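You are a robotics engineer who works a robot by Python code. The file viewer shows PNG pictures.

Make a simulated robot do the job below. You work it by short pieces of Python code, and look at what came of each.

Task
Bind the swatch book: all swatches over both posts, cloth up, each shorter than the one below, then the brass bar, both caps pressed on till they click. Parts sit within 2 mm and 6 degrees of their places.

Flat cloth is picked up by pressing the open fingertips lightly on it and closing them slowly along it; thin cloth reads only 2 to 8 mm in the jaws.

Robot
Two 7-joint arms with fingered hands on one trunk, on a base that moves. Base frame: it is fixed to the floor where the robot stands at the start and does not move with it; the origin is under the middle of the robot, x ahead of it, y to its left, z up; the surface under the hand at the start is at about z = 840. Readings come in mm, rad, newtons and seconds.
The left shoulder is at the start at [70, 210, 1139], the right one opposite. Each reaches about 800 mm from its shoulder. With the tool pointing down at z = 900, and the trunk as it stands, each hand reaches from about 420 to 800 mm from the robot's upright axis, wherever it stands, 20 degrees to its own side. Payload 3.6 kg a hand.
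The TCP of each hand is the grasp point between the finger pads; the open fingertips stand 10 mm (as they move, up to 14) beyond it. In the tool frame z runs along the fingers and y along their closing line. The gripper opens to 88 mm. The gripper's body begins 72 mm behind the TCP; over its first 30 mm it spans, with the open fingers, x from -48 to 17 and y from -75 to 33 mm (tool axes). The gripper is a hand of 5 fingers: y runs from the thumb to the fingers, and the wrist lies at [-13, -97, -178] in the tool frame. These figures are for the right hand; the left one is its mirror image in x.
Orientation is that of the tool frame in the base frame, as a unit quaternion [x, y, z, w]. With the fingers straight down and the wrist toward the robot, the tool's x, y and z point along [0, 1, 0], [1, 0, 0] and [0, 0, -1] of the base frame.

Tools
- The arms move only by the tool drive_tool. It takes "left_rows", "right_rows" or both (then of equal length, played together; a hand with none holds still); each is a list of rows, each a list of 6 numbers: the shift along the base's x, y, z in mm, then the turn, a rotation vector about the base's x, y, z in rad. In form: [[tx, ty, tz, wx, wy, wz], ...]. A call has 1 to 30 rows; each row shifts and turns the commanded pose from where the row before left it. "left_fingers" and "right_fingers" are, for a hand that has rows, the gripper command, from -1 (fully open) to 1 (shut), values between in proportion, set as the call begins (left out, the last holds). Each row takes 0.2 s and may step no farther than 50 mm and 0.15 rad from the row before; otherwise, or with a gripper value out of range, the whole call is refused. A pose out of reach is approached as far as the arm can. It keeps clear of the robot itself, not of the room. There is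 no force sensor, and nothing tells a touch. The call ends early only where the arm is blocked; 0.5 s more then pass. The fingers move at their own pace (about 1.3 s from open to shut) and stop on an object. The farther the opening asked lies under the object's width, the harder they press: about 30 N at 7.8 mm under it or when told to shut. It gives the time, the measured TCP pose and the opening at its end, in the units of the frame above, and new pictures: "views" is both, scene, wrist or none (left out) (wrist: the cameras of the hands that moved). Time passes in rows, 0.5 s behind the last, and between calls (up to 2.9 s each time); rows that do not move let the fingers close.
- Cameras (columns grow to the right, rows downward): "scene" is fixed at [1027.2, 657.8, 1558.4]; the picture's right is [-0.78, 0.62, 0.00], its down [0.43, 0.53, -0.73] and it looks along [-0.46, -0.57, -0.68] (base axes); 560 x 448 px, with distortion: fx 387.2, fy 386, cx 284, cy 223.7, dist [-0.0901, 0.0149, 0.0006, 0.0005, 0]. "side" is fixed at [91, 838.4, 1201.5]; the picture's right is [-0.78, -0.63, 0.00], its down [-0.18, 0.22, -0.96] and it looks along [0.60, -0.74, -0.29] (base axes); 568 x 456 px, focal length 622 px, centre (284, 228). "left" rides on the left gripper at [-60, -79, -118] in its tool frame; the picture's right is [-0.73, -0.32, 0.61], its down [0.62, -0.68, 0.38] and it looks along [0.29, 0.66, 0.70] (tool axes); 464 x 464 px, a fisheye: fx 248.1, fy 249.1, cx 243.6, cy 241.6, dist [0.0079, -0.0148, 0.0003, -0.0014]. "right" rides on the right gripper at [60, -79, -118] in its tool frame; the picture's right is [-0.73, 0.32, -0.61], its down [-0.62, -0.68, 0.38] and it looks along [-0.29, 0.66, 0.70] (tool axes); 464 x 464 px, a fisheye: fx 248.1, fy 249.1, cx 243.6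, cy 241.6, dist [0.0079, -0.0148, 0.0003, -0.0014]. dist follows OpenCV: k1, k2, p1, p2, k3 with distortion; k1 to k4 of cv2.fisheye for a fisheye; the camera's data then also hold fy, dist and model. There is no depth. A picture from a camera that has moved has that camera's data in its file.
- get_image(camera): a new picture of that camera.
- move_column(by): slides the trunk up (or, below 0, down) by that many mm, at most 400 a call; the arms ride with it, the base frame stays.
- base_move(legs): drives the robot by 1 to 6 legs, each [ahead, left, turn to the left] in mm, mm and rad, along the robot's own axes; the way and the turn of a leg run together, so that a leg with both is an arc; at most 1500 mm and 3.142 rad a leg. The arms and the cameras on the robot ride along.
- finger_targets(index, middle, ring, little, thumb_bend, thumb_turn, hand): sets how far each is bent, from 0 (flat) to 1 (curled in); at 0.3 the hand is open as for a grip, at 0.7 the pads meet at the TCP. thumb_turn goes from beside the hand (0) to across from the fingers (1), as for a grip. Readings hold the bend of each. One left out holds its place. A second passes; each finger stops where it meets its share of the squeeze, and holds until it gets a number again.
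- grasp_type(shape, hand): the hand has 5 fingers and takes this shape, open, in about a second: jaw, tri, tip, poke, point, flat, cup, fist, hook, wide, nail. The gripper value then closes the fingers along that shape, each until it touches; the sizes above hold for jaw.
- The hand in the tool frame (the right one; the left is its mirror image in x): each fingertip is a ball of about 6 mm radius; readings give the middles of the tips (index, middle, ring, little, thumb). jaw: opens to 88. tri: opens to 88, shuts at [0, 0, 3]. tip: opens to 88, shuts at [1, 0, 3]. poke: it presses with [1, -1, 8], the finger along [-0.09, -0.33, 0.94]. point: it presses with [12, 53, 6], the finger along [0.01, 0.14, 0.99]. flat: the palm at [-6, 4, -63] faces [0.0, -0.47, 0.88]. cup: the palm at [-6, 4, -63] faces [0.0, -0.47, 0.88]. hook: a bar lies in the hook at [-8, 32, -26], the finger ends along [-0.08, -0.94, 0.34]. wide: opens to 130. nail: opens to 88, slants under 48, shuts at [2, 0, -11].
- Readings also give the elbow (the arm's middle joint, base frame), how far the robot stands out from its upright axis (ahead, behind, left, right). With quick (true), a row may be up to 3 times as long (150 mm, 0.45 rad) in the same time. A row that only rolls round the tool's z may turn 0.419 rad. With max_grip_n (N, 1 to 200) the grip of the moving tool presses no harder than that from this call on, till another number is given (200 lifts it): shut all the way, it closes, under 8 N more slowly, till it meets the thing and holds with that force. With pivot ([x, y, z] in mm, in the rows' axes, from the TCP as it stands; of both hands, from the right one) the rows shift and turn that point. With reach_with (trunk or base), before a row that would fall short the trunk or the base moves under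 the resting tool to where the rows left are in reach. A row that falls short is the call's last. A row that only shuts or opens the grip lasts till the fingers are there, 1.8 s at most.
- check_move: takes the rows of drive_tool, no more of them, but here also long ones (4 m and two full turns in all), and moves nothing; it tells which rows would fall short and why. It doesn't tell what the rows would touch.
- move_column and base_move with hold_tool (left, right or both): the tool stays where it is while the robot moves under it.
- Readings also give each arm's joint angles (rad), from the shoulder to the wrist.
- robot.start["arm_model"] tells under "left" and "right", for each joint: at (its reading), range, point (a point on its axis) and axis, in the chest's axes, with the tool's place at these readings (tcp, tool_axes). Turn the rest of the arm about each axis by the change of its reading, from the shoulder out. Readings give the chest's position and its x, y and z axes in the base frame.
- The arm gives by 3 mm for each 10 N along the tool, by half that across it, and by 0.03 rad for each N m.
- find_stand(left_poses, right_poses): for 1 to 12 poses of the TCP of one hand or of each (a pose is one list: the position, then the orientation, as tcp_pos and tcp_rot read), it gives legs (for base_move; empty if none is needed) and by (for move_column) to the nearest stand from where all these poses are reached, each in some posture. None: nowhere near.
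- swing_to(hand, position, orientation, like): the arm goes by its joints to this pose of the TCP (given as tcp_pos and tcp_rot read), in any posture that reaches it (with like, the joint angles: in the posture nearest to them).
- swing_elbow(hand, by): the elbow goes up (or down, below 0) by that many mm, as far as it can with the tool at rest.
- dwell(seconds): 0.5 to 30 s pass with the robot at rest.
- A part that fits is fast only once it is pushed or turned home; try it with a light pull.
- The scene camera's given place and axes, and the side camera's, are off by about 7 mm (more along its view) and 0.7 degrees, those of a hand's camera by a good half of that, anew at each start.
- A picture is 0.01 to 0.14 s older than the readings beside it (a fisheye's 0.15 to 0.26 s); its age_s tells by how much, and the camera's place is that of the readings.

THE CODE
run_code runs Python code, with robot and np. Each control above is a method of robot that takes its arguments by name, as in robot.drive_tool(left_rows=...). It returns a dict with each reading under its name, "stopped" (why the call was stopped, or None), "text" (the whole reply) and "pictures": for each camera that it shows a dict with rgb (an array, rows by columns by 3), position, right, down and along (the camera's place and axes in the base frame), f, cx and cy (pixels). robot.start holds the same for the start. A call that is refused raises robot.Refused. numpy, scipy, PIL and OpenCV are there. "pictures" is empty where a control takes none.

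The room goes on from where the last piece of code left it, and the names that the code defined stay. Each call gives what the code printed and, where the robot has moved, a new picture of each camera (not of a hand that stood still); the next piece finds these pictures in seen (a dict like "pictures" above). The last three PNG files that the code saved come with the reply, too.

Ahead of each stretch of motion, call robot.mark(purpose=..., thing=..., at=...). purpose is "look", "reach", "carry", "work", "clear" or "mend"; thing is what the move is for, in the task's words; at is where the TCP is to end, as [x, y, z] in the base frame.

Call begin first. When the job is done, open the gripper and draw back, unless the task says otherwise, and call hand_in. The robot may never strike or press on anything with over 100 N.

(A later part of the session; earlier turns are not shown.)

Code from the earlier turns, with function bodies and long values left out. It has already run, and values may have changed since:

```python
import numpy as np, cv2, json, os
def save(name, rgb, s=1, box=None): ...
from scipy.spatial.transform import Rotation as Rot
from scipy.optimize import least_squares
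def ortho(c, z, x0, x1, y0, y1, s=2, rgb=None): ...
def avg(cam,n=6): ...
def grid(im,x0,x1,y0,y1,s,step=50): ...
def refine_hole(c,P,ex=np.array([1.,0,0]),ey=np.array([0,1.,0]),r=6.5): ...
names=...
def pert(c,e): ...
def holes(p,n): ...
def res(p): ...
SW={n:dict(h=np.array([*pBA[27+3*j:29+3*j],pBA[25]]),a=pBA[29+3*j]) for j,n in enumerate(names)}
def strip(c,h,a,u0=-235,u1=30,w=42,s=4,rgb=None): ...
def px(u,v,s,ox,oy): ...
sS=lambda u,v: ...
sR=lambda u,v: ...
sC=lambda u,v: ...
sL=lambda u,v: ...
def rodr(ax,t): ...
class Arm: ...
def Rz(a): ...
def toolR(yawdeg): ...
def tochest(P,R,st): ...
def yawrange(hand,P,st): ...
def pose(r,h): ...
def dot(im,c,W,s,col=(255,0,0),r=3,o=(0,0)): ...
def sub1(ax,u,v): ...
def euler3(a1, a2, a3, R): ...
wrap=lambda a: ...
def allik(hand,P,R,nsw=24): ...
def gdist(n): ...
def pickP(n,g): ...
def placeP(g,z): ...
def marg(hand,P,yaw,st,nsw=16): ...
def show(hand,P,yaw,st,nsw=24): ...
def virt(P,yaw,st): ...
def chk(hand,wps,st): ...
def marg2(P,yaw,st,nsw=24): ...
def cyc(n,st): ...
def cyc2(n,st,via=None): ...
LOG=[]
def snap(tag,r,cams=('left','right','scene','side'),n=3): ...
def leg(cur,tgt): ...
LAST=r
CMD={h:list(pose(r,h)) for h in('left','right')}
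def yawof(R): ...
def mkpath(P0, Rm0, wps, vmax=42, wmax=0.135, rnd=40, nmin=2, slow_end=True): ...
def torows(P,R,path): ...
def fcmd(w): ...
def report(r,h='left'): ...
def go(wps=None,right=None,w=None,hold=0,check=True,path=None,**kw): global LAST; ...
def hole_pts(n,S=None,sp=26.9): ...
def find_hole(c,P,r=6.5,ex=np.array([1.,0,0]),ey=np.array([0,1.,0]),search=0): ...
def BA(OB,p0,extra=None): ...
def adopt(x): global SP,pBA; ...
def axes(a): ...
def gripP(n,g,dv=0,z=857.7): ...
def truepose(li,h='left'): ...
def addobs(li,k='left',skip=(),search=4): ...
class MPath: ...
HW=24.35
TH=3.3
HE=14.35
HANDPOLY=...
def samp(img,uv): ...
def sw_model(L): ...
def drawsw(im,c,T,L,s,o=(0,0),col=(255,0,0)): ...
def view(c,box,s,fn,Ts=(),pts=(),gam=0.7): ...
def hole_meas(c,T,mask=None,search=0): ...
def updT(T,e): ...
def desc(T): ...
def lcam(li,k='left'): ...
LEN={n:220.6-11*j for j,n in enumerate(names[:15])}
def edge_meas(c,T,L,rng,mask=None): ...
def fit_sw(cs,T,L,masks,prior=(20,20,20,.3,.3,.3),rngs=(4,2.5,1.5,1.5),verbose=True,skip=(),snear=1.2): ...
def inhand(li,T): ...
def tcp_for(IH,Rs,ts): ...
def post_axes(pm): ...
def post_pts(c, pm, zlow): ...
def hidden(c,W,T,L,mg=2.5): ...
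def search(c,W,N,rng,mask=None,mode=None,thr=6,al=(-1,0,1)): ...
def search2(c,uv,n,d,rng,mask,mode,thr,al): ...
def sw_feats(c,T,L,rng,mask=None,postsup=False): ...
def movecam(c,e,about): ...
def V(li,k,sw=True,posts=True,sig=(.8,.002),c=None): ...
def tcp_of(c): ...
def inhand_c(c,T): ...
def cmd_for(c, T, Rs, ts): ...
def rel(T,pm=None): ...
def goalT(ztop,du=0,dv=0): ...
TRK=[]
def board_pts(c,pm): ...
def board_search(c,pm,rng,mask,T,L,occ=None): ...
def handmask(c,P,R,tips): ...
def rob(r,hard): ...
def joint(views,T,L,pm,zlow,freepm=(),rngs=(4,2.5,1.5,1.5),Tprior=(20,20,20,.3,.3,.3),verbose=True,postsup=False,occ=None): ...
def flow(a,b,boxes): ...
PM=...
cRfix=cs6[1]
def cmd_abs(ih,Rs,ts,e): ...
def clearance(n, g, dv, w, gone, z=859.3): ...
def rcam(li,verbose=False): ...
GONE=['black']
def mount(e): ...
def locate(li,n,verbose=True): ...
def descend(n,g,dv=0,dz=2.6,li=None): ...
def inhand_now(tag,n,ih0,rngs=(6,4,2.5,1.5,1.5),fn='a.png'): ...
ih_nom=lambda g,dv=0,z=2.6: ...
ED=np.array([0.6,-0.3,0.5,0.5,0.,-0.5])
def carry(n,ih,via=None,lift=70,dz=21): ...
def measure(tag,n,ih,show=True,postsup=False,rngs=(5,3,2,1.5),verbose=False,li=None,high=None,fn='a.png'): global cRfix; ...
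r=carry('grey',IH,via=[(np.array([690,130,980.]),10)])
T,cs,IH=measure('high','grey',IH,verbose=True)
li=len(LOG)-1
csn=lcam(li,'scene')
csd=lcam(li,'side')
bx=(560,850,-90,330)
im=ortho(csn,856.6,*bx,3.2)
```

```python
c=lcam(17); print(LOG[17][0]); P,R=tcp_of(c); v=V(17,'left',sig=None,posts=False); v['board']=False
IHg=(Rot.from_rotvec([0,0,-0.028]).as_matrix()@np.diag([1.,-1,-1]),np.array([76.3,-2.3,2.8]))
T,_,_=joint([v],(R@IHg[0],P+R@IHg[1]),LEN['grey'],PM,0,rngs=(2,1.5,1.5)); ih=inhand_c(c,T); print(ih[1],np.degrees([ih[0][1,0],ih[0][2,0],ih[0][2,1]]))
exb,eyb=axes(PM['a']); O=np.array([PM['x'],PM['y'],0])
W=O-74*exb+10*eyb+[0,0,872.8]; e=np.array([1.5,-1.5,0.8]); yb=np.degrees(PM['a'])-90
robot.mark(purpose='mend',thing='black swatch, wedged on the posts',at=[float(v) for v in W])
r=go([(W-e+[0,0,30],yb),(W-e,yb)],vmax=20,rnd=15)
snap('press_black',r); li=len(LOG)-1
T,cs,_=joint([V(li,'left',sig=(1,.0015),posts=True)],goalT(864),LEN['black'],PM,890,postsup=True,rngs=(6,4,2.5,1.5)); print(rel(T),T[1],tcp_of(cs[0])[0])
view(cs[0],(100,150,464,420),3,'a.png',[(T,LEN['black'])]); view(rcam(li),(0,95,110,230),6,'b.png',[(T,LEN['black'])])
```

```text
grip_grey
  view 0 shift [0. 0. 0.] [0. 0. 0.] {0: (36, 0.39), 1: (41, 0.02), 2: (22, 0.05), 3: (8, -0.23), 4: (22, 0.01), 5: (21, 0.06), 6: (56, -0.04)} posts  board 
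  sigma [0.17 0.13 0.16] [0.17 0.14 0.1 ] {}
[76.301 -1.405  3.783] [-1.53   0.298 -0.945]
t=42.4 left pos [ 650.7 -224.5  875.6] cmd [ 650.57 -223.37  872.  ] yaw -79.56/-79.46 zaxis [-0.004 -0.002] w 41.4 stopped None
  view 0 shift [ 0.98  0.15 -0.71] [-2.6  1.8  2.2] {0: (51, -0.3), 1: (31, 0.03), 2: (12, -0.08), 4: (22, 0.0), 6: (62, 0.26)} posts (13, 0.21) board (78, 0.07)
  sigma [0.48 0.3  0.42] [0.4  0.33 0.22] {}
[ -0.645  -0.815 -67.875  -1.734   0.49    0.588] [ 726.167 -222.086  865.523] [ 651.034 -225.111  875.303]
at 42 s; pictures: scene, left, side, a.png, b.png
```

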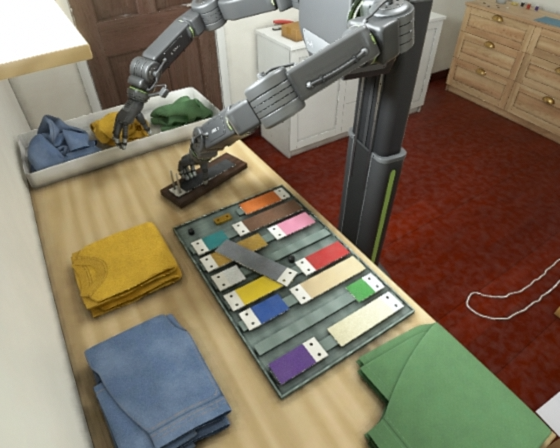

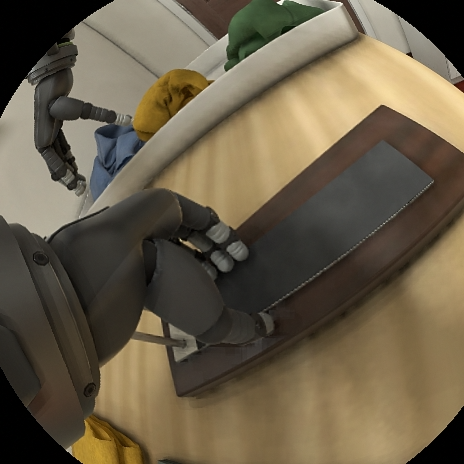

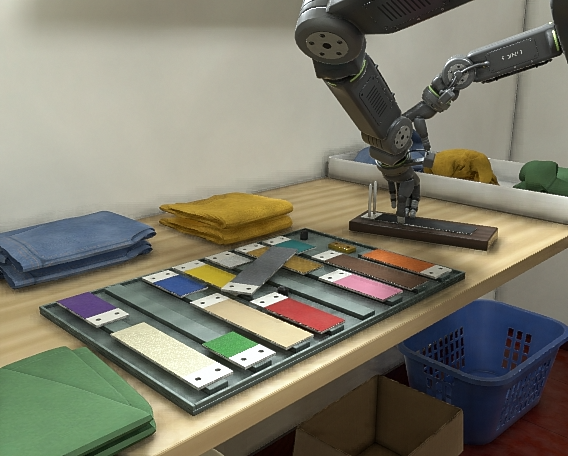

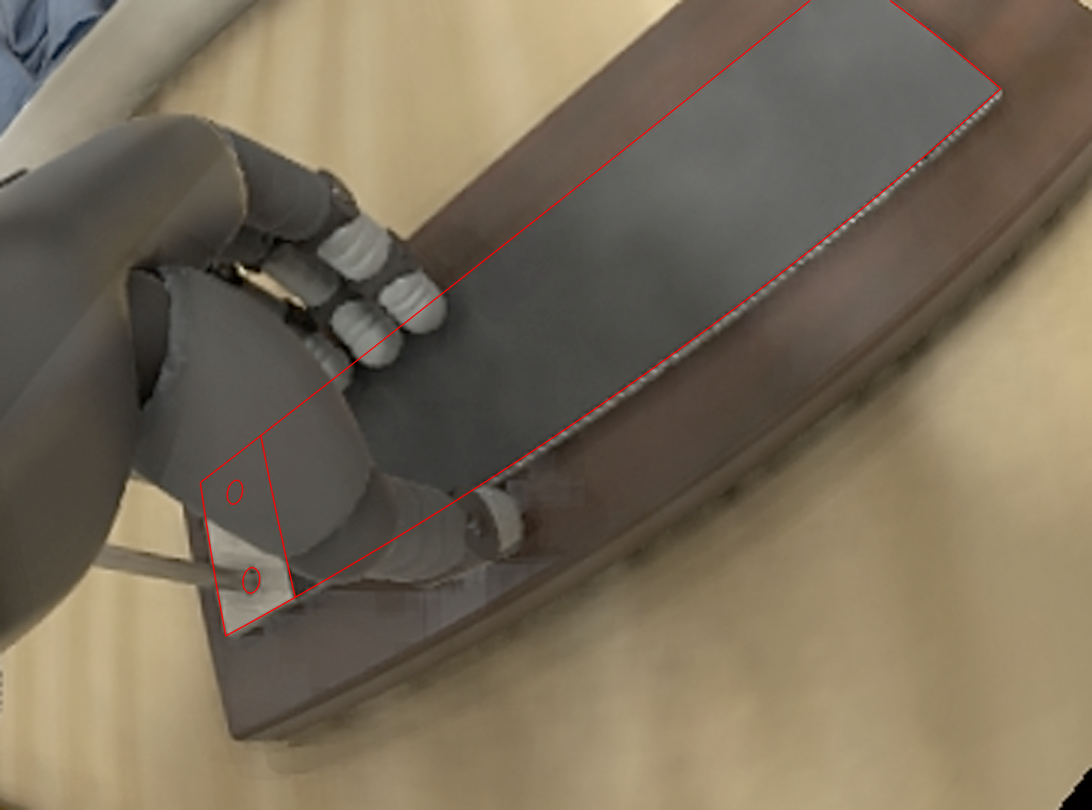

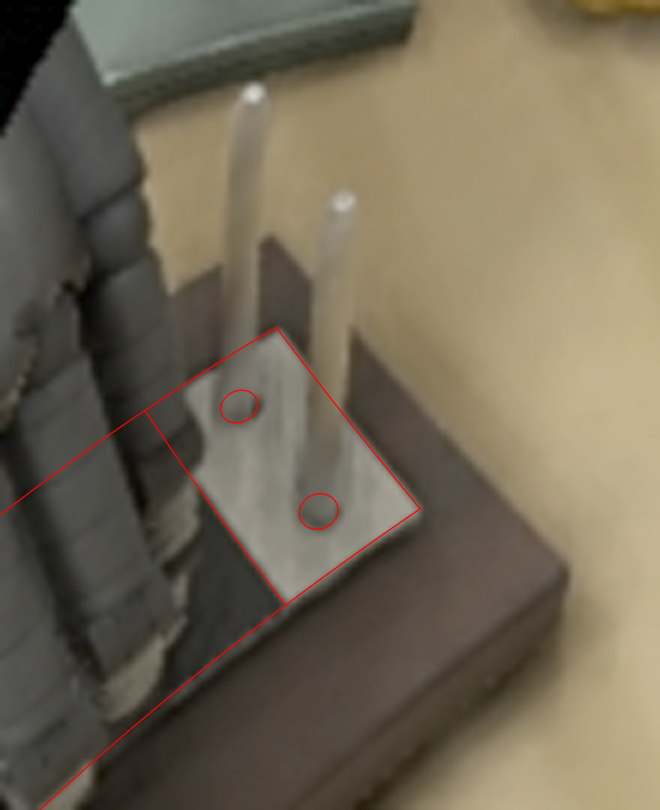

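```python
li=len(LOG)-1
SW['grey']=dict(h=np.array([675.5,225.3,859.9]),a=np.radians(109))
vs=[dict(c=lcam(li-1,k),mask=None,sw=True,posts=False,board=False,sig=None,about=None) for k in('scene','side')]
T,_,_=joint(vs,(Rz(SW['grey']['a']),SW['grey']['h']),LEN['grey'],PM,0,Tprior=(5,5,1,.01,.01,.05),rngs=(2.5,1.5,1.5)); print(desc(T))
SW['grey']=dict(h=np.r_[T[1][:2],859.9],a=np.arctan2(T[0][1,0],T[0][0,0]))
W=gripP('grey',77,0,864.4); yg=np.degrees(SW['grey']['a'])-90
robot.mark(purpose='mend',thing='grey swatch, dropped on the tray',at=[float(v) for v in W])
P0c,R0c=CMD['left']
r=go([(P0c+[-4,0,85],-79),(W+[0,-25,80],yg-8),(W+[0,0,24],yg)],vmax=48,wmax=0.145,w=54); print(r['left_fingertips'])
d=snap('hover_grey2',r); li=len(LOG)-1
c,T=locate(li,'grey'); print(desc(T)); Ts=[(T,LEN['grey'])]
for n in ['yellow','mustard','white','teal','red','brown','pink','blue','tan']:
    try:
        c,Tn=locate(li,n,False); Ts.append((Tn,LEN[n])); print(n,desc(Tn),(Tn[1]-SW[n]['h']).round(1))
    except Exception as ex_: print(n,ex_)
view(c,(100,40,464,464),3,'a.png',Ts)
```

```text
view 0 shift [0. 0. 0.] [0. 0. 0.] {0: (79, -0.06), 1: (71, -0.59), 2: (22, -0.22), 3: (22, 0.0), 4: (22, -0.0), 5: (40, 0.13), 7: (83, 0.06)} posts  board 
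  view 1 shift [0. 0. 0.] [0. 0. 0.] {0: (71, -1.23), 1: (69, 0.0), 2: (22, 0.01), 3: (22, 0.02), 4: (20, -0.08), 5: (40, 0.11), 6: (83, 0.15)} posts  board 
  sigma [0.15 0.12 0.1 ] [0.2  0.05 0.07] {}
holes [674.27 224.11 860.06] yaw 109.70 pitch(head up) -0.01 roll(left up) 0.29
t=46.5 left pos [700.5 152.1 887.2] cmd [700.24 151.62 888.4 ] yaw 19.79/19.70 zaxis [-0.001 -0.002] w 53.8 stopped None
[[-4.8, 32.8, 3.3], [10.3, 32.7, 3.1], [22.9, 32.9, 0.3], [35.4, 35.2, -9.9], [-0.3, -34.2, 2.4]]
  view 0 shift [0. 0. 0.] [0. 0. 0.] {0: (56, -1.11), 1: (59, 0.05), 2: (18, -0.01), 3: (6, -0.11), 4: (22, -0.05), 5: (20, 0.08), 6: (69, 0.78)} posts  board 
  sigma [0.13 0.12 0.14] [0.13 0.12 0.08] {}
holes [673.37 224.94 862.79] yaw 109.53 pitch(head up) 0.05 roll(left up) 0.21
yellow holes [808.15 203.75 857.19] yaw -5.90 pitch(head up) 0.03 roll(left up) 0.03 [1.5 2.4 0.6]
mustard holes [792.42  71.97 858.95] yaw -5.77 pitch(head up) 0.53 roll(left up) -0.18 [-1.4  0.5  2.4]
white holes [801.52 138.29 857.03] yaw -5.54 pitch(head up) 0.20 roll(left up) 0.03 [1.6 2.  0.5]
teal holes [783.93   9.96 857.74] yaw -5.90 pitch(head up) 0.07 roll(left up) -0.02 [0.3 0.3 1.2]
red holes [617.17 226.32 858.26] yaw -5.73 pitch(head up) 0.03 roll(left up) 0.05 [-1.   1.7  1.7]
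brown holes [664.91  18.61 856.69] yaw -5.99 pitch(head up) 0.01 roll(left up) -0.03 [-0.9  0.1  0.1]
pink holes [597.81  89.65 857.88] yaw -5.72 pitch(head up) 0.02 roll(left up) 0.00 [-1.5  1.   1.3]
blue holes [806.76 262.09 856.57] yaw -5.76 pitch(head up) 0.00 roll(left up) 0.00 [0. 0. 0.]
tan holes [679.93 282.74 857.29] yaw -5.62 pitch(head up) -0.04 roll(left up) 0.14 [-0.3  3.6  0.7]
at 47 s; pictures: scene, left, side, a.png
```

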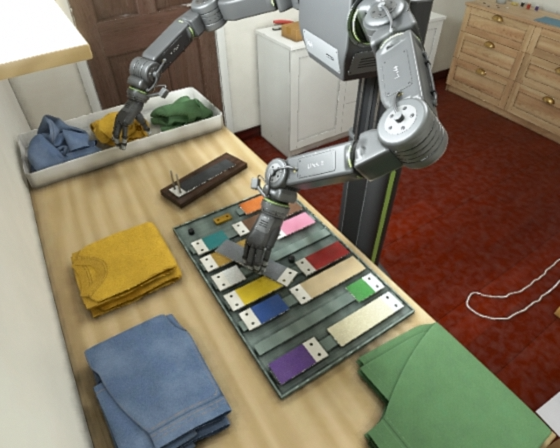

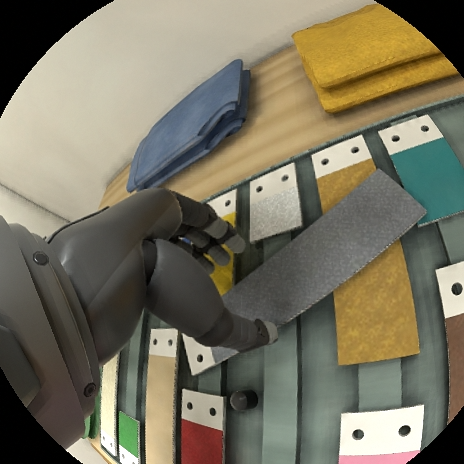

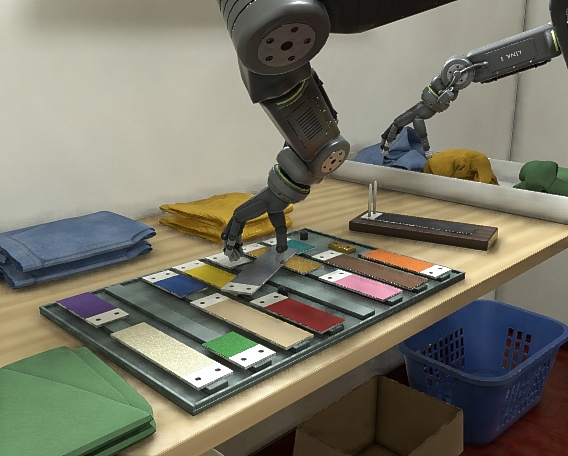

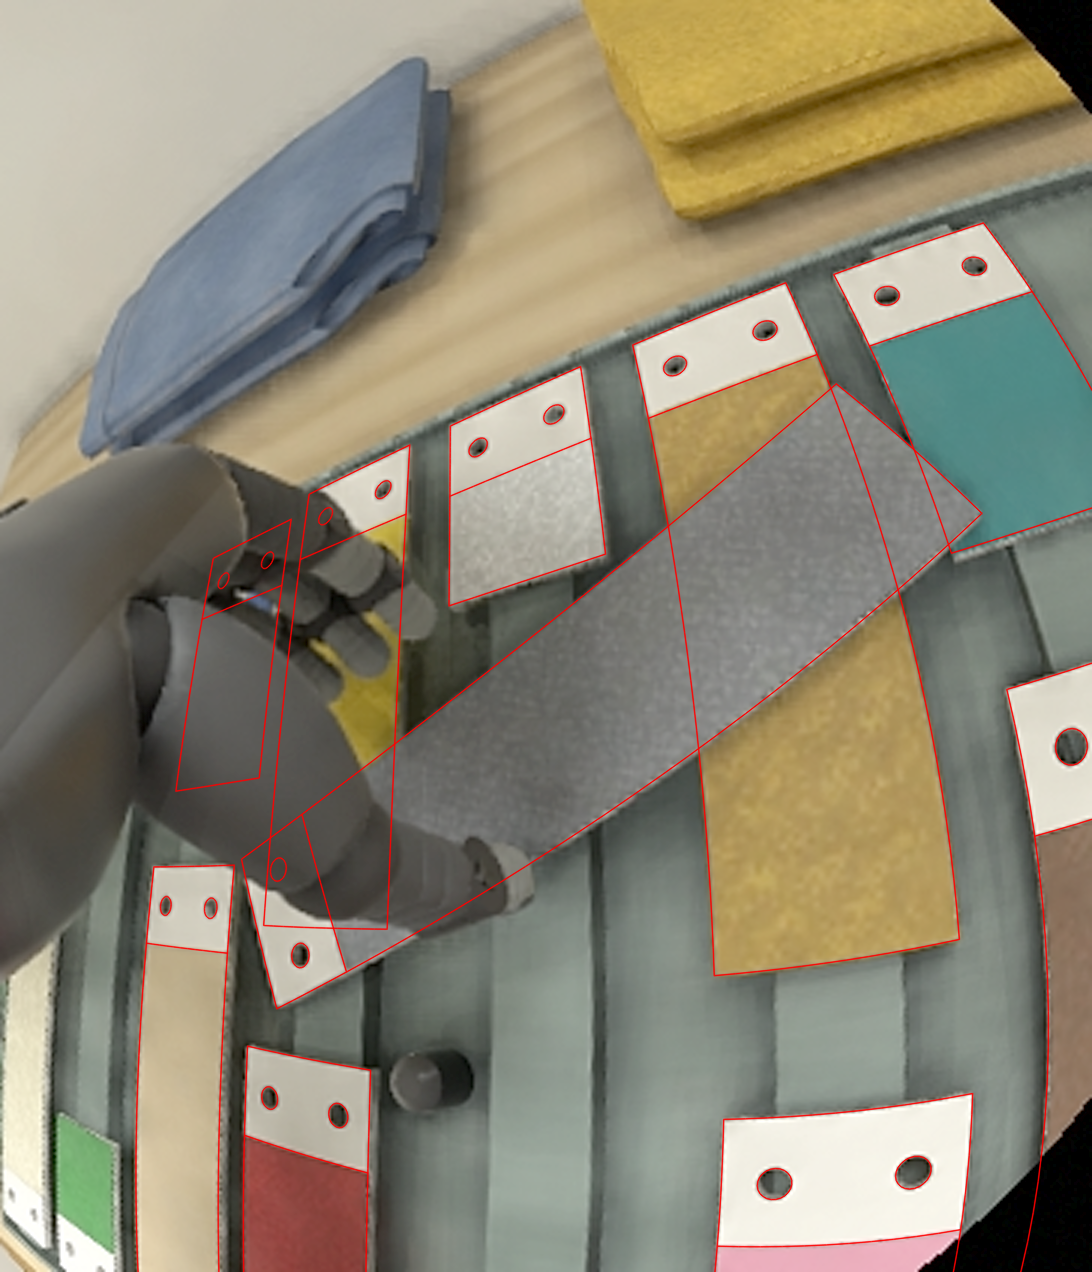

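```python
ZS=856.6
def Tof(n): return (Rz(SW[n]['a']),SW[n]['h'])
def loc_cam(li,use=None,occ=None,verbose=True):
    c0=lcam(li); about=tcp_of(c0)[0]; e=np.zeros(6)
    use=use or [n for n in names[:15] if n not in GONE and np.linalg.norm(SW[n]['h'][:2]-about[:2])<300]
    for rng in (4,2.5,1.5,1.5):
        c=movecam(c0,e,about); W=[];M=[];N=[];S=[]
        for n in use:
            T=Tof(n); F=sw_feats(c,T,LEN[n],rng,HANDPOLY)
            if not len(F['P']): continue
            w=F['P']@T[0].T+T[1]; k=(F['sig']<.65)
            if occ is not None and n!=occ[2]: k&=~hidden(c,w-[0,0,.5],occ[0],occ[1],3)
            W.append(w[k]);M.append(F['m'][k]);N.append(F['n'][k]);S.append(F['sig'][k])
        W,M,N,S=map(np.concatenate,(W,M,N,S))
        f=lambda e:np.r_[rob(((movecam(c0,e,about).proj(W)-M)*N).sum(1)/S,rng<2)/2,e/np.array([1.2,1.2,1.2,.002,.002,.002])]
        e=least_squares(f,e,x_scale=[1,1,1,.005,.005,.005]).x
    c=movecam(c0,e,about)
    if verbose: print('  cam shift',e[:3].round(2),(e[3:]*1e3).round(1),'n',len(W),'med px',np.median(np.abs(((c.proj(W)-M)*N).sum(1))).round(2))
    return c
def loc_flat(c,n,occ=None):
    T0=Tof(n); e=np.zeros(3); mk=lambda e:(Rz(SW[n]['a']+e[2]),SW[n]['h']+[e[0],e[1],0])
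    for rng in (5,3,1.5,1.5):
        T=mk(e); F=sw_feats(c,T,LEN[n],rng,HANDPOLY); k=F['sig']<.65
        def f(e):
            T=mk(e); return np.r_[rob((((c.proj(F['P']@T[0].T+T[1])-F['m'])*F['n']).sum(1)/F['sig'])[k],rng<2),e/np.array([4,4,.05])]
        e=least_squares(f,e,x_scale=[1,1,.01]).x
    return mk(e),e
c=loc_cam(li,use=['yellow','mustard','white','teal','red','brown','pink','tan'],occ=(Tof('grey'),LEN['grey'],'grey'))
T,e=loc_flat(c,'grey'); print(desc(T),e); print('tcp',tcp_of(c)[0],LAST['left_tcp_pos'],CMD['left'][0])
SW['grey']=dict(h=T[1],a=np.arctan2(T[0][1,0],T[0][0,0]))
aT=np.radians(-5.7); eU,eV=axes(aT)
for n in ['yellow','mustard','white','teal','red','brown','pink','tan']:
    Tn,e=loc_flat(c,n); print(n,e[:2].round(2),np.degrees(SW[n]['a']+e[2]).round(2),'U,V',(Tn[1]@eU).round(1),(Tn[1]@eV).round(1))
O=600*eU+212*eV+[0,0,853.3]; im,us,vs=strip(c,O,aT,u0=0,u1=20,w=50,s=4); pr=im.astype(float).mean((0,2))
print([(float(212+v),int(g)) for v,g in zip(vs,pr) if 9<abs(v)<17][::2])
im,us,vs=strip(c,O+[0,0,3.3],aT,u0=-30,u1=170,w=100,s=4.5); save('a.png',np.clip(255*(im/255.)**.7,0,255))
```

```text
cam shift [ 1.07 -0.79 -2.49] [-0.6  1.6  1.4] n 762 med px 0.19
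holes [674.37 224.23 859.9 ] yaw 109.58 pitch(head up) 0.00 roll(left up) 0.00 [ 0.1    0.127 -0.002]
tcp [700.885 151.726 885.782] [700.5, 152.1, 887.2] [700.235 151.617 888.4  ]
yellow [ 0.34 -0.03] -7.38 U,V 783.0 280.4
mustard [-0.26 -0.22] -5.73 U,V 782.5 149.7
white [0.3  0.02] -5.23 U,V 782.7 215.1
teal [0.22 0.22] -5.85 U,V 779.0 87.7
red [ 0.06 -0.  ] -5.58 U,V 592.9 284.9
brown [-0.14 -0.08] -6.08 U,V 660.6 84.5
pink [-0.08 -0.12] -5.58 U,V 587.5 147.6
tan [0.02 0.04] -5.65 U,V 649.2 345.4
[(228.875, 47), (228.375, 45), (227.875, 51), (227.375, 66), (226.875, 91), (226.375, 108), (225.875, 108), (225.375, 107), (224.875, 106), (224.375, 106), (223.875, 106), (223.375, 106), (222.875, 107), (222.375, 108), (221.875, 108), (221.375, 108), (202.875, 128), (202.375, 127), (201.875, 94), (201.375, 55), (200.875, 38), (200.375, 40), (199.875, 40), (199.375, 40), (198.875, 44), (198.375, 64), (197.875, 78), (197.375, 81), (196.875, 81), (196.375, 82), (195.875, 84), (195.375, 87)]
at 47 s; pictures: a.png
```

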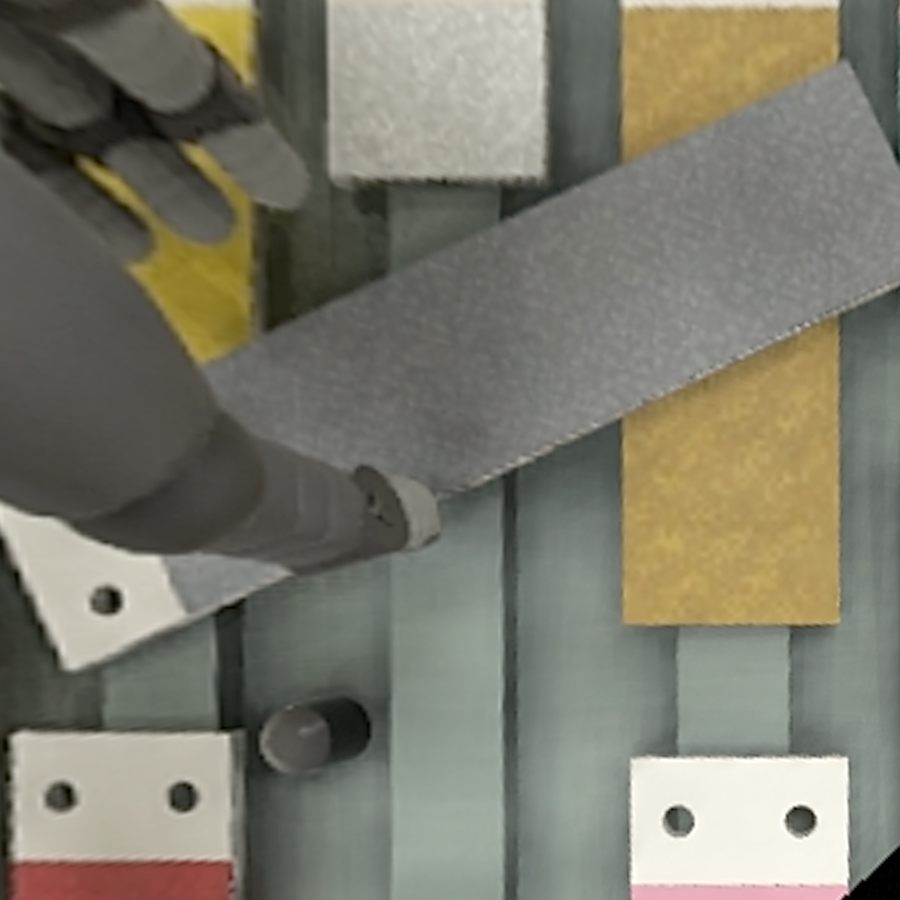

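```python
def to_true(c,W,Rg):
    P,R=tcp_of(c); return CMD['left'][0]+(W-P),Rg@R.T@CMD['left'][1]
def down_to(Pc,Rc):
    h=CMD['left'][0][2]-Pc[2]; return go(path=[(Pc+[0,0,h*f],Rc) for f in (.72,.42,.17,0)])
W=gripP('grey',77,0,863.8); yg=np.degrees(SW['grey']['a'])-90
r=down_to(*to_true(c,W,toolR(yg))); P1=CMD['left'][0].copy()
r=go([],w=41,hold=1,check=False,max_grip_n=8)
W2=684*eU+186*eV+[0,0,863.8]; P2=P1+(W2-W)
r=go([(P1+[0,0,3],yg),(P2+[0,0,3],-5.7),(P2,-5.7)],vmax=14,wmax=.1,rnd=4)
r=go([],w=53,hold=1,check=False); print(r['left_fingertips'])
snap('grey_slid',r); li=len(LOG)-1
SW['grey']=dict(h=W2+77*eV-[0,0,3.9],a=np.radians(84.3+1.5))
c=loc_cam(li,use=['yellow','mustard','white','teal','red','brown','pink','tan'],occ=(Tof('grey'),LEN['grey'],'grey'))
T,e=loc_flat(c,'grey'); print(desc(T),e); P,R=tcp_of(c); print('tcp',P,P@eU,P@eV,'inhand',inhand_c(c,T)[1])
view(c,(100,40,464,464),3,'a.png',[(T,LEN['grey'])])
```

```text
t=47.8 left pos [700.2 151.5 866.6] cmd [699.53 151.58 866.42] yaw 19.38/19.35 zaxis [ 0.001 -0.003] w 53.8 stopped None
t=49.3 left pos [701.1 150.4 868.6] cmd [699.53 151.58 866.42] yaw 19.38/19.35 zaxis [ 0.001 -0.003] w 41.1 stopped None
t=51.1 left pos [699.3 115.8 871.5] cmd [698.44 117.04 866.42] yaw -5.51/-5.70 zaxis [0.004 0.001] w 37.1 stopped None
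t=52.4 left pos [699.6 116.3 867.5] cmd [698.44 117.04 866.42] yaw -5.59/-5.70 zaxis [ 0.003 -0.   ] w 53.2 stopped None
[[-4.5, 33.7, 2.5], [9.4, 31.8, 2.6], [23.1, 33.4, 0.6], [34.6, 35.2, -11.3], [-0.4, -33.7, 1.8]]
  cam shift [-0.41 -0.8  -1.74] [ 0.5  3.2 -1. ] n 404 med px 0.19
holes [715.09 199.47 859.9 ] yaw 82.88 pitch(head up) 0.00 roll(left up) 0.00 [ 8.349  5.71  -0.051]
tcp [699.686 115.073 866.269] 684.7974431741187 183.99712075737872 inhand [85.483  7.218  6.469]
at 52 s; pictures: scene, left, side, a.png
```

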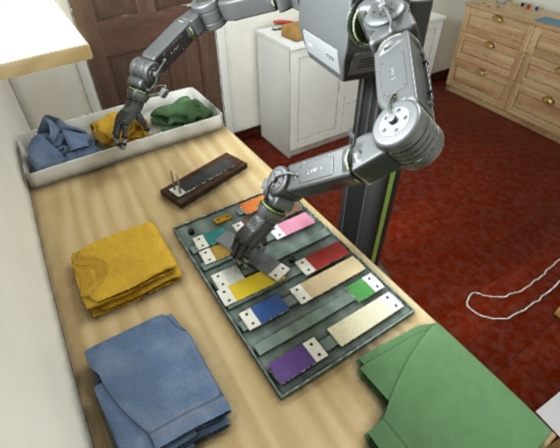

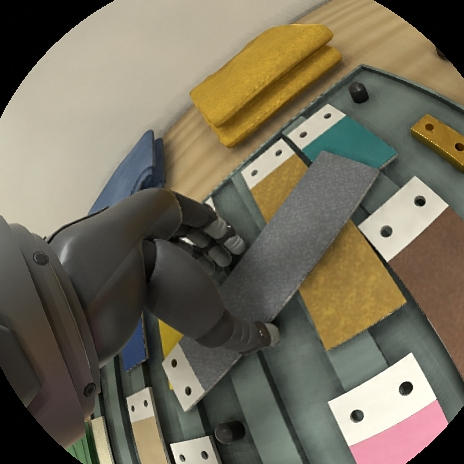

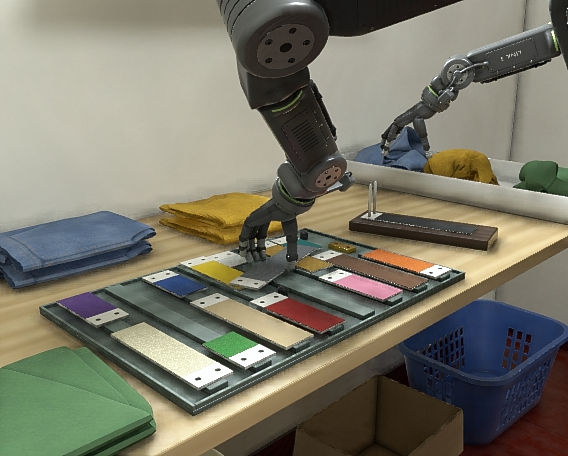

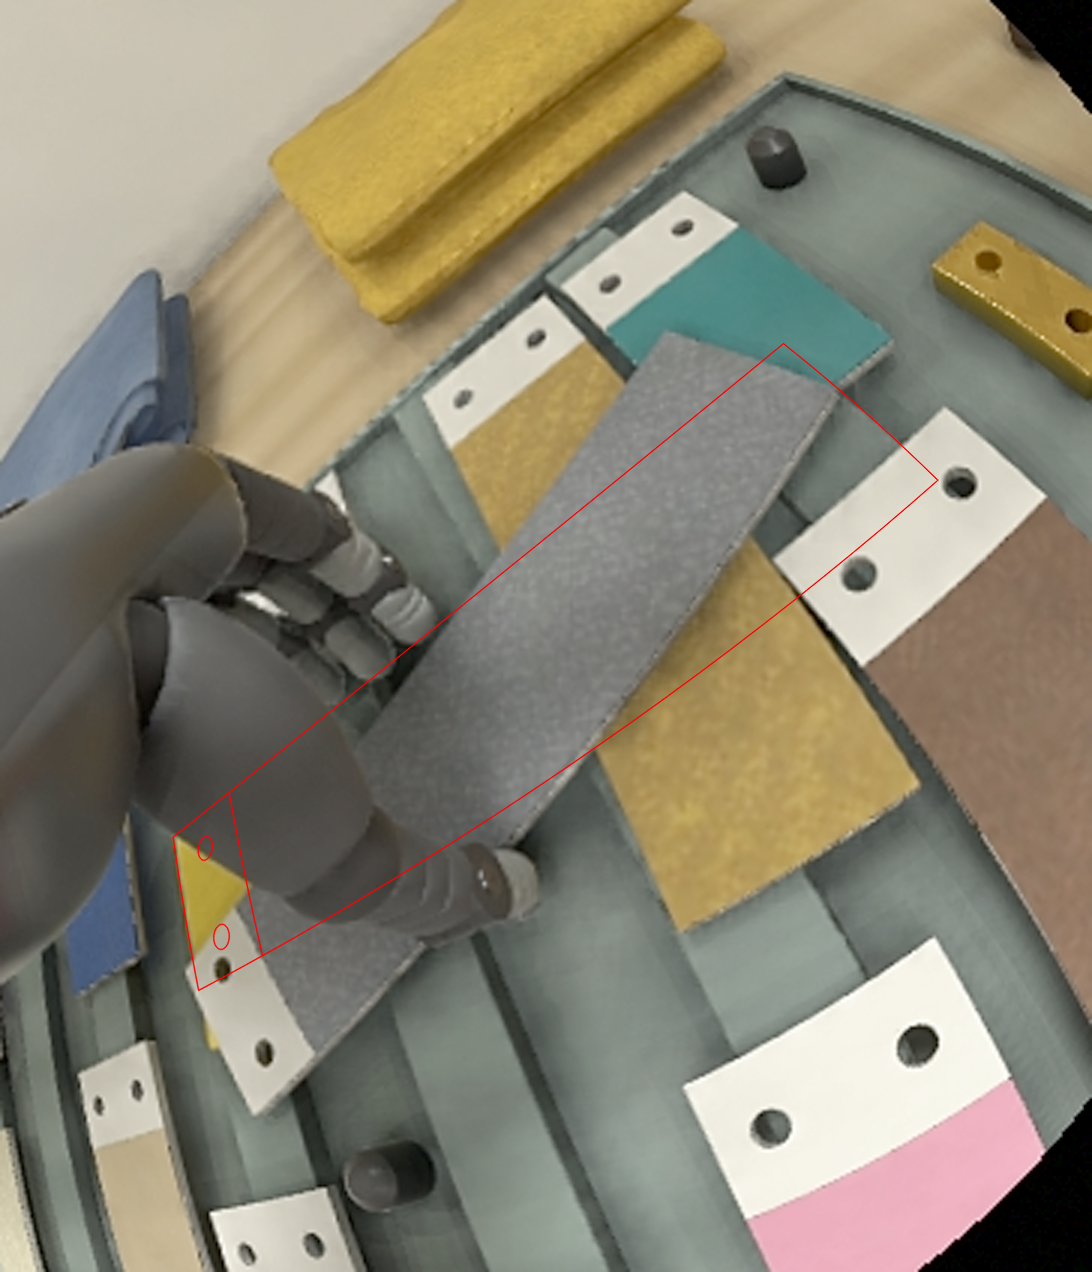

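```python
c=loc_cam(li,use=['red','brown','pink','tan','blue']); print(tcp_of(c)[0])
O=600*eU+212*eV+[0,0,856.6]
def trayview(c,z,fn,s=3.5,u0=-30,u1=215,w=175,V0=200,Ts=()):
    O=600*eU+V0*eV+[0,0,z]; im,us,vs=strip(c,O,aT,u0=u0,u1=u1,w=w,s=s); im=np.clip(255*(im/255.)**.75,0,255).astype(np.uint8).copy()
    f=lambda W:(int(round((w-(W@eV-V0))*s-.5)),int(round((u1-(W@eU-600))*s-.5)))
    for U in range(400,900,20):
        r_=int((u1-(U-600))*s); cv2.line(im,(0,r_),(10,r_),(255,0,0),1); cv2.putText(im,str(U),(12,r_+4),0,.4,(255,0,0))
    for Vv in range(-100,600,20):
        c_=int((w-(Vv-V0))*s); cv2.line(im,(c_,0),(c_,10),(255,0,0),1); cv2.putText(im,str(Vv),(c_-10,22),0,.4,(255,0,0))
    for T,L in Ts:
        cv2.polylines(im,[np.array([f(T[0]@np.array([u,v,0])+T[1]) for u,v in((HE,HW),(HE,-HW),(HE-L,-HW),(HE-L,HW))])],True,(0,0,255),1)
    if fn: save(fn,im)
    return im
Ts=[(Tof(n),LEN[n]) for n in ['yellow','mustard','white','teal','red','brown','pink','tan','blue']]
trayview(c,856.6,'a.png',Ts=Ts); trayview(lcam(li,'scene'),856.6,'b.png',Ts=Ts); view(lcam(li,'side'),(170,220,370,320),7,'c.png',gam=.8)
```

```text
cam shift [-0.43 -0.68 -1.38] [-0.8 -0.1 -0.6] n 374 med px 0.16
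[699.671 115.192 866.627]
at 52 s; pictures: a.png, b.png, c.png
```

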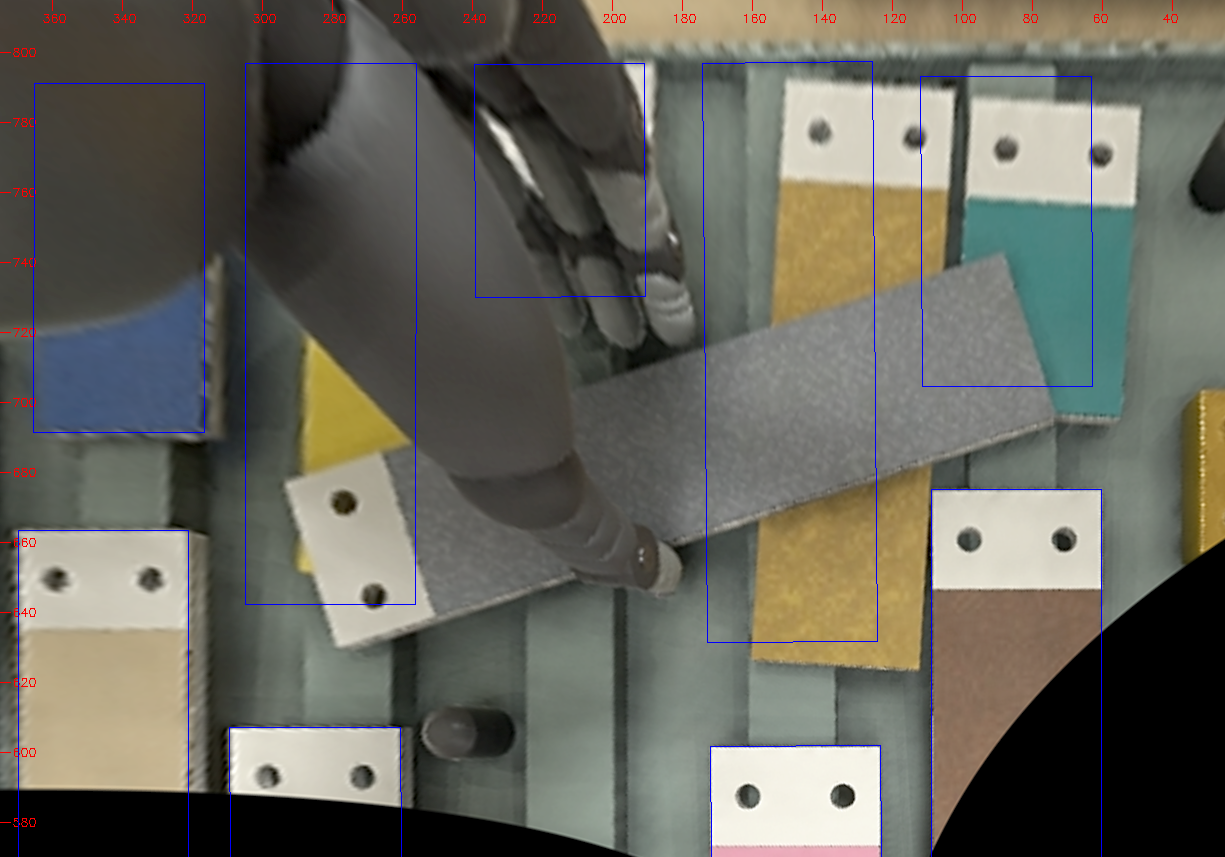

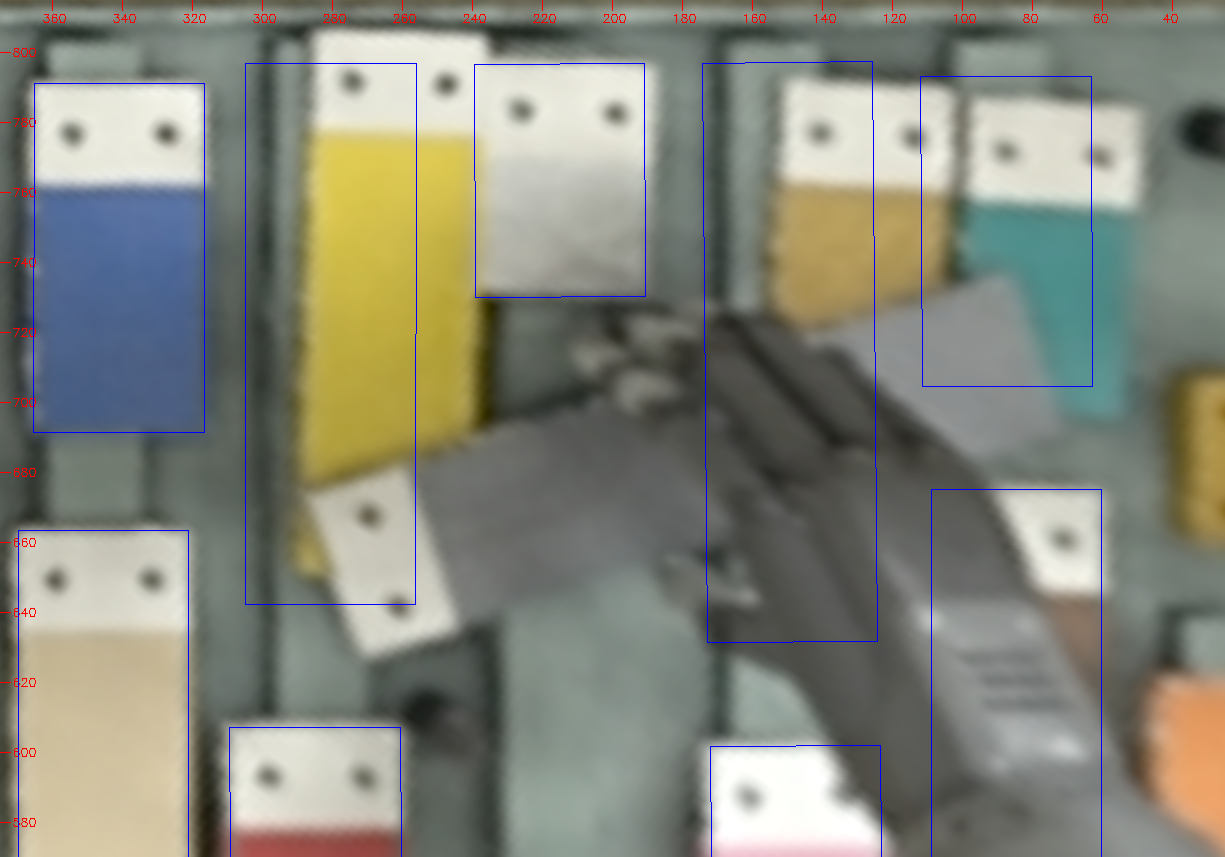

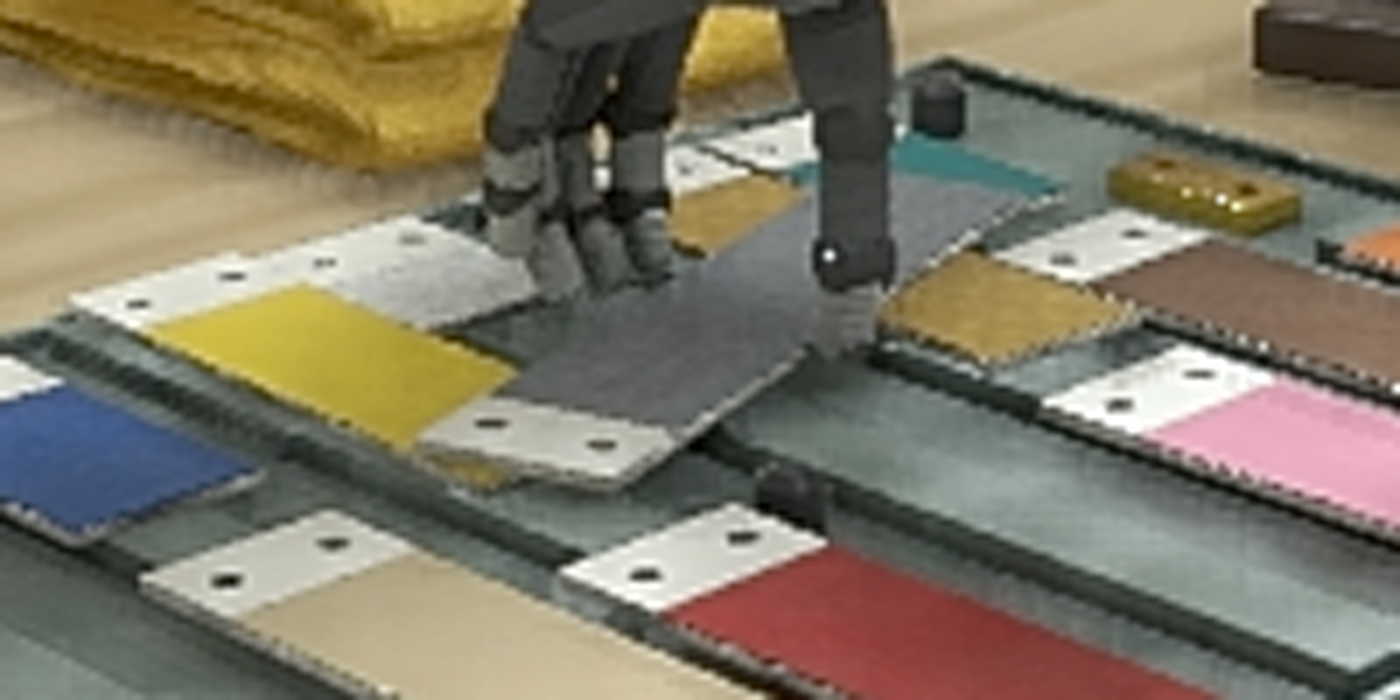

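```python
UV=lambda U,Vv,z:U*eU+Vv*eV+np.array([0,0,z])
SW['grey']=dict(h=UV(657.5,268.5,860.0),a=aT+np.radians(105.5))
SW['mustard']=dict(h=UV(776.5,127,856.6),a=aT+np.radians(-3)); SW['teal']=dict(h=UV(771.5,74,856.6),a=aT+np.radians(-3.5))
SW['yellow']=dict(h=UV(791,260.5,856.6),a=aT+np.radians(-2.5)); SW['white']=dict(h=UV(783,212.5,856.6),a=aT+np.radians(-1))
def fixv(c,mask=None): return dict(c=c,mask=mask,sw=True,posts=False,board=False,sig=None,about=None)
for n in ['grey','mustard','teal']:
    T,_,_=joint([fixv(c,HANDPOLY),fixv(lcam(li,'side'))] if n=='grey' else [fixv(c,HANDPOLY)],Tof(n),LEN[n],PM,0,Tprior=(5,5,1.5,.1,.03,.05),rngs=(4,2.5,1.5),verbose=False); print(n,desc(T))
T,e=loc_flat(c,'grey'); print(desc(T),e); SW['grey']=dict(h=T[1],a=np.arctan2(T[0][1,0],T[0][0,0]))
W=gripP('grey',95,0,860.9); yg=np.degrees(SW['grey']['a'])-90; Rg=toolR(yg)
print([((W+Rg@np.array(t))@eU,(W+Rg@np.array(t))@eV) for t in LAST['left_fingertips']])
Pc,Rc=to_true(c,W,Rg); P0c,R0c=CMD['left']
path=mkpath(P0c,R0c,[(np.r_[Pc[:2],P0c[2]],Rc)],vmax=10,wmax=.12)+[(Pc+[0,0,2],Rc),(Pc,Rc)]
r=go(path=path)
snap('at_grey3',r); li=len(LOG)-1
c=loc_cam(li,use=['red','brown','pink','tan','blue']); T,e=loc_flat(c,'grey'); print(desc(T),e); P,R=tcp_of(c); print('tcp',P,P@eU,P@eV,'inhand',inhand_c(c,T)[1])
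IH=inhand_now('at_grey3','grey',inhand_c(c,T),rngs=(2,1.5,1.5))
```

```text
grey holes [679.77 201.51 860.24] yaw 101.92 pitch(head up) -0.09 roll(left up) 0.20
mustard holes [785.33  49.39 856.4 ] yaw -9.28 pitch(head up) 0.62 roll(left up) -0.27
teal holes [776.73  -3.65 855.19] yaw -9.25 pitch(head up) 0.19 roll(left up) -0.07
holes [679.87 201.65 860.  ] yaw 102.02 pitch(head up) 0.00 roll(left up) 0.00 [-1.047 -0.218  0.039]
[(np.float64(718.865302873931), np.float64(183.6564561052733)), (np.float64(712.8248125588801), np.float64(196.31870222331162)), (np.float64(710.1791420984612), np.float64(209.85570439568593)), (np.float64(708.3935795314916), np.float64(221.3579548850222)), (np.float64(653.4151162379893), np.float64(167.047932109433))]
t=54.2 left pos [699.1 110.6 860.7] cmd [698.42 110.58 860.69] yaw 11.77/11.82 zaxis [-0.001 -0.004] w 53.0 stopped None
  cam shift [ 0.68 -1.48 -1.21] [-1.  -0.1 -0. ] n 387 med px 0.19
holes [679.79 201.93 860.  ] yaw 102.14 pitch(head up) 0.00 roll(left up) 0.00 [-0.076  0.284  0.002]
tcp [699.32  108.783 861.474] 685.0576385824613 177.70130549936655 inhand [95.182 -0.052  1.057]
at_grey3 inhand [94.53 -0.37  0.43] yaw,pitch,roll [-0.52 -0.45 -0.46] at grip y,z [0.5  1.17] tips [[-4.5, 33.7, 2.5], [9.4, 31.8, 2.6], [23.0, 33.0, 0.0], [34.6, 35.2, -11.3], [-0.4, -33.7, 1.8]] 53.0
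at 54 s; pictures: scene, left, side, a.png
```

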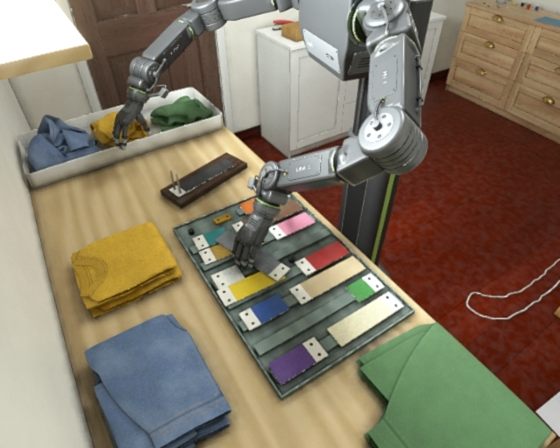

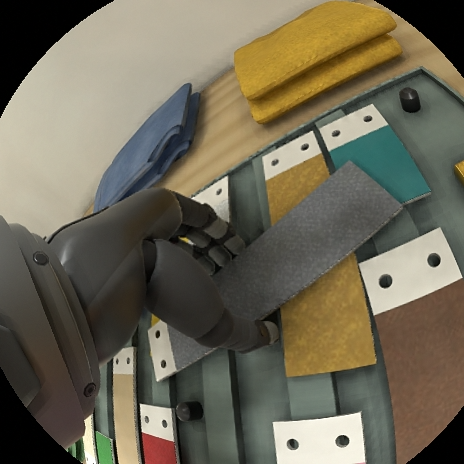

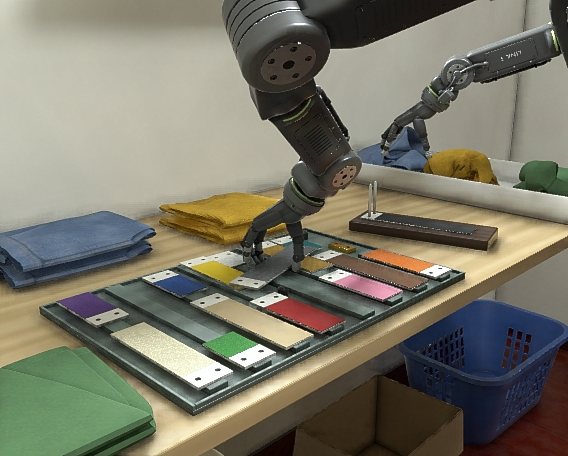

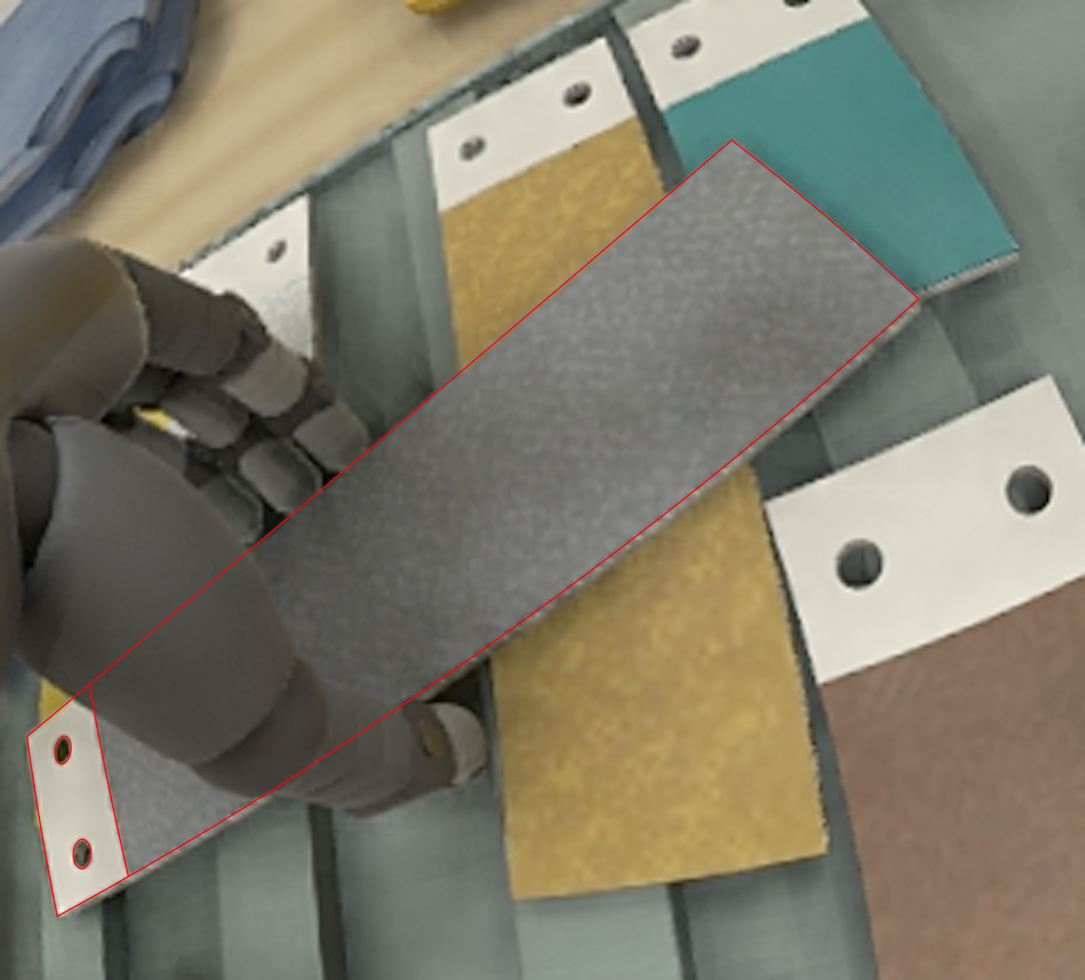

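```python
r=go([],w=40,hold=1,check=False,max_grip_n=12)
IH=inhand_now('grip_grey3','grey',(Rz(-0.04)@np.diag([1.,-1,-1]),np.array([94.5,-4,-1])),fn=None)
P0c,R0c=CMD['left']
r=go([(P0c+[0,0,22],R0c)],vmax=14)
IH=inhand_now('lift_grey3','grey',IH)
```

```text
t=55.7 left pos [699.3 110.8 860.6] cmd [698.42 110.58 860.69] yaw 11.77/11.82 zaxis [ 0.002 -0.001] w 41.5 stopped None
grip_grey3 inhand [93.97 -2.41 -0.18] yaw,pitch,roll [-1.89 -0.27 -0.79] at grip y,z [0.68 0.26] tips [[-4.9, 27.3, 4.2], [9.1, 26.9, 3.6], [23.2, 28.3, 0.8], [36.2, 24.0, -10.9], [-0.4, -28.7, 4.0]] 41.5
t=56.6 left pos [699.  110.8 880.2] cmd [698.42 110.58 882.69] yaw 11.61/11.82 zaxis [-0.003 -0.003] w 41.9 stopped None
lift_grey3 inhand [94.73 -1.37 -0.59] yaw,pitch,roll [-0.89 -0.48 -0.79] at grip y,z [0.1  0.21] tips [[-4.8, 26.7, 2.6], [9.1, 26.9, 3.6], [23.2, 28.3, 0.8], [36.2, 24.0, -10.9], [-0.2, -28.9, 3.2]] 41.9
at 57 s; pictures: scene, left, side, a.png
```

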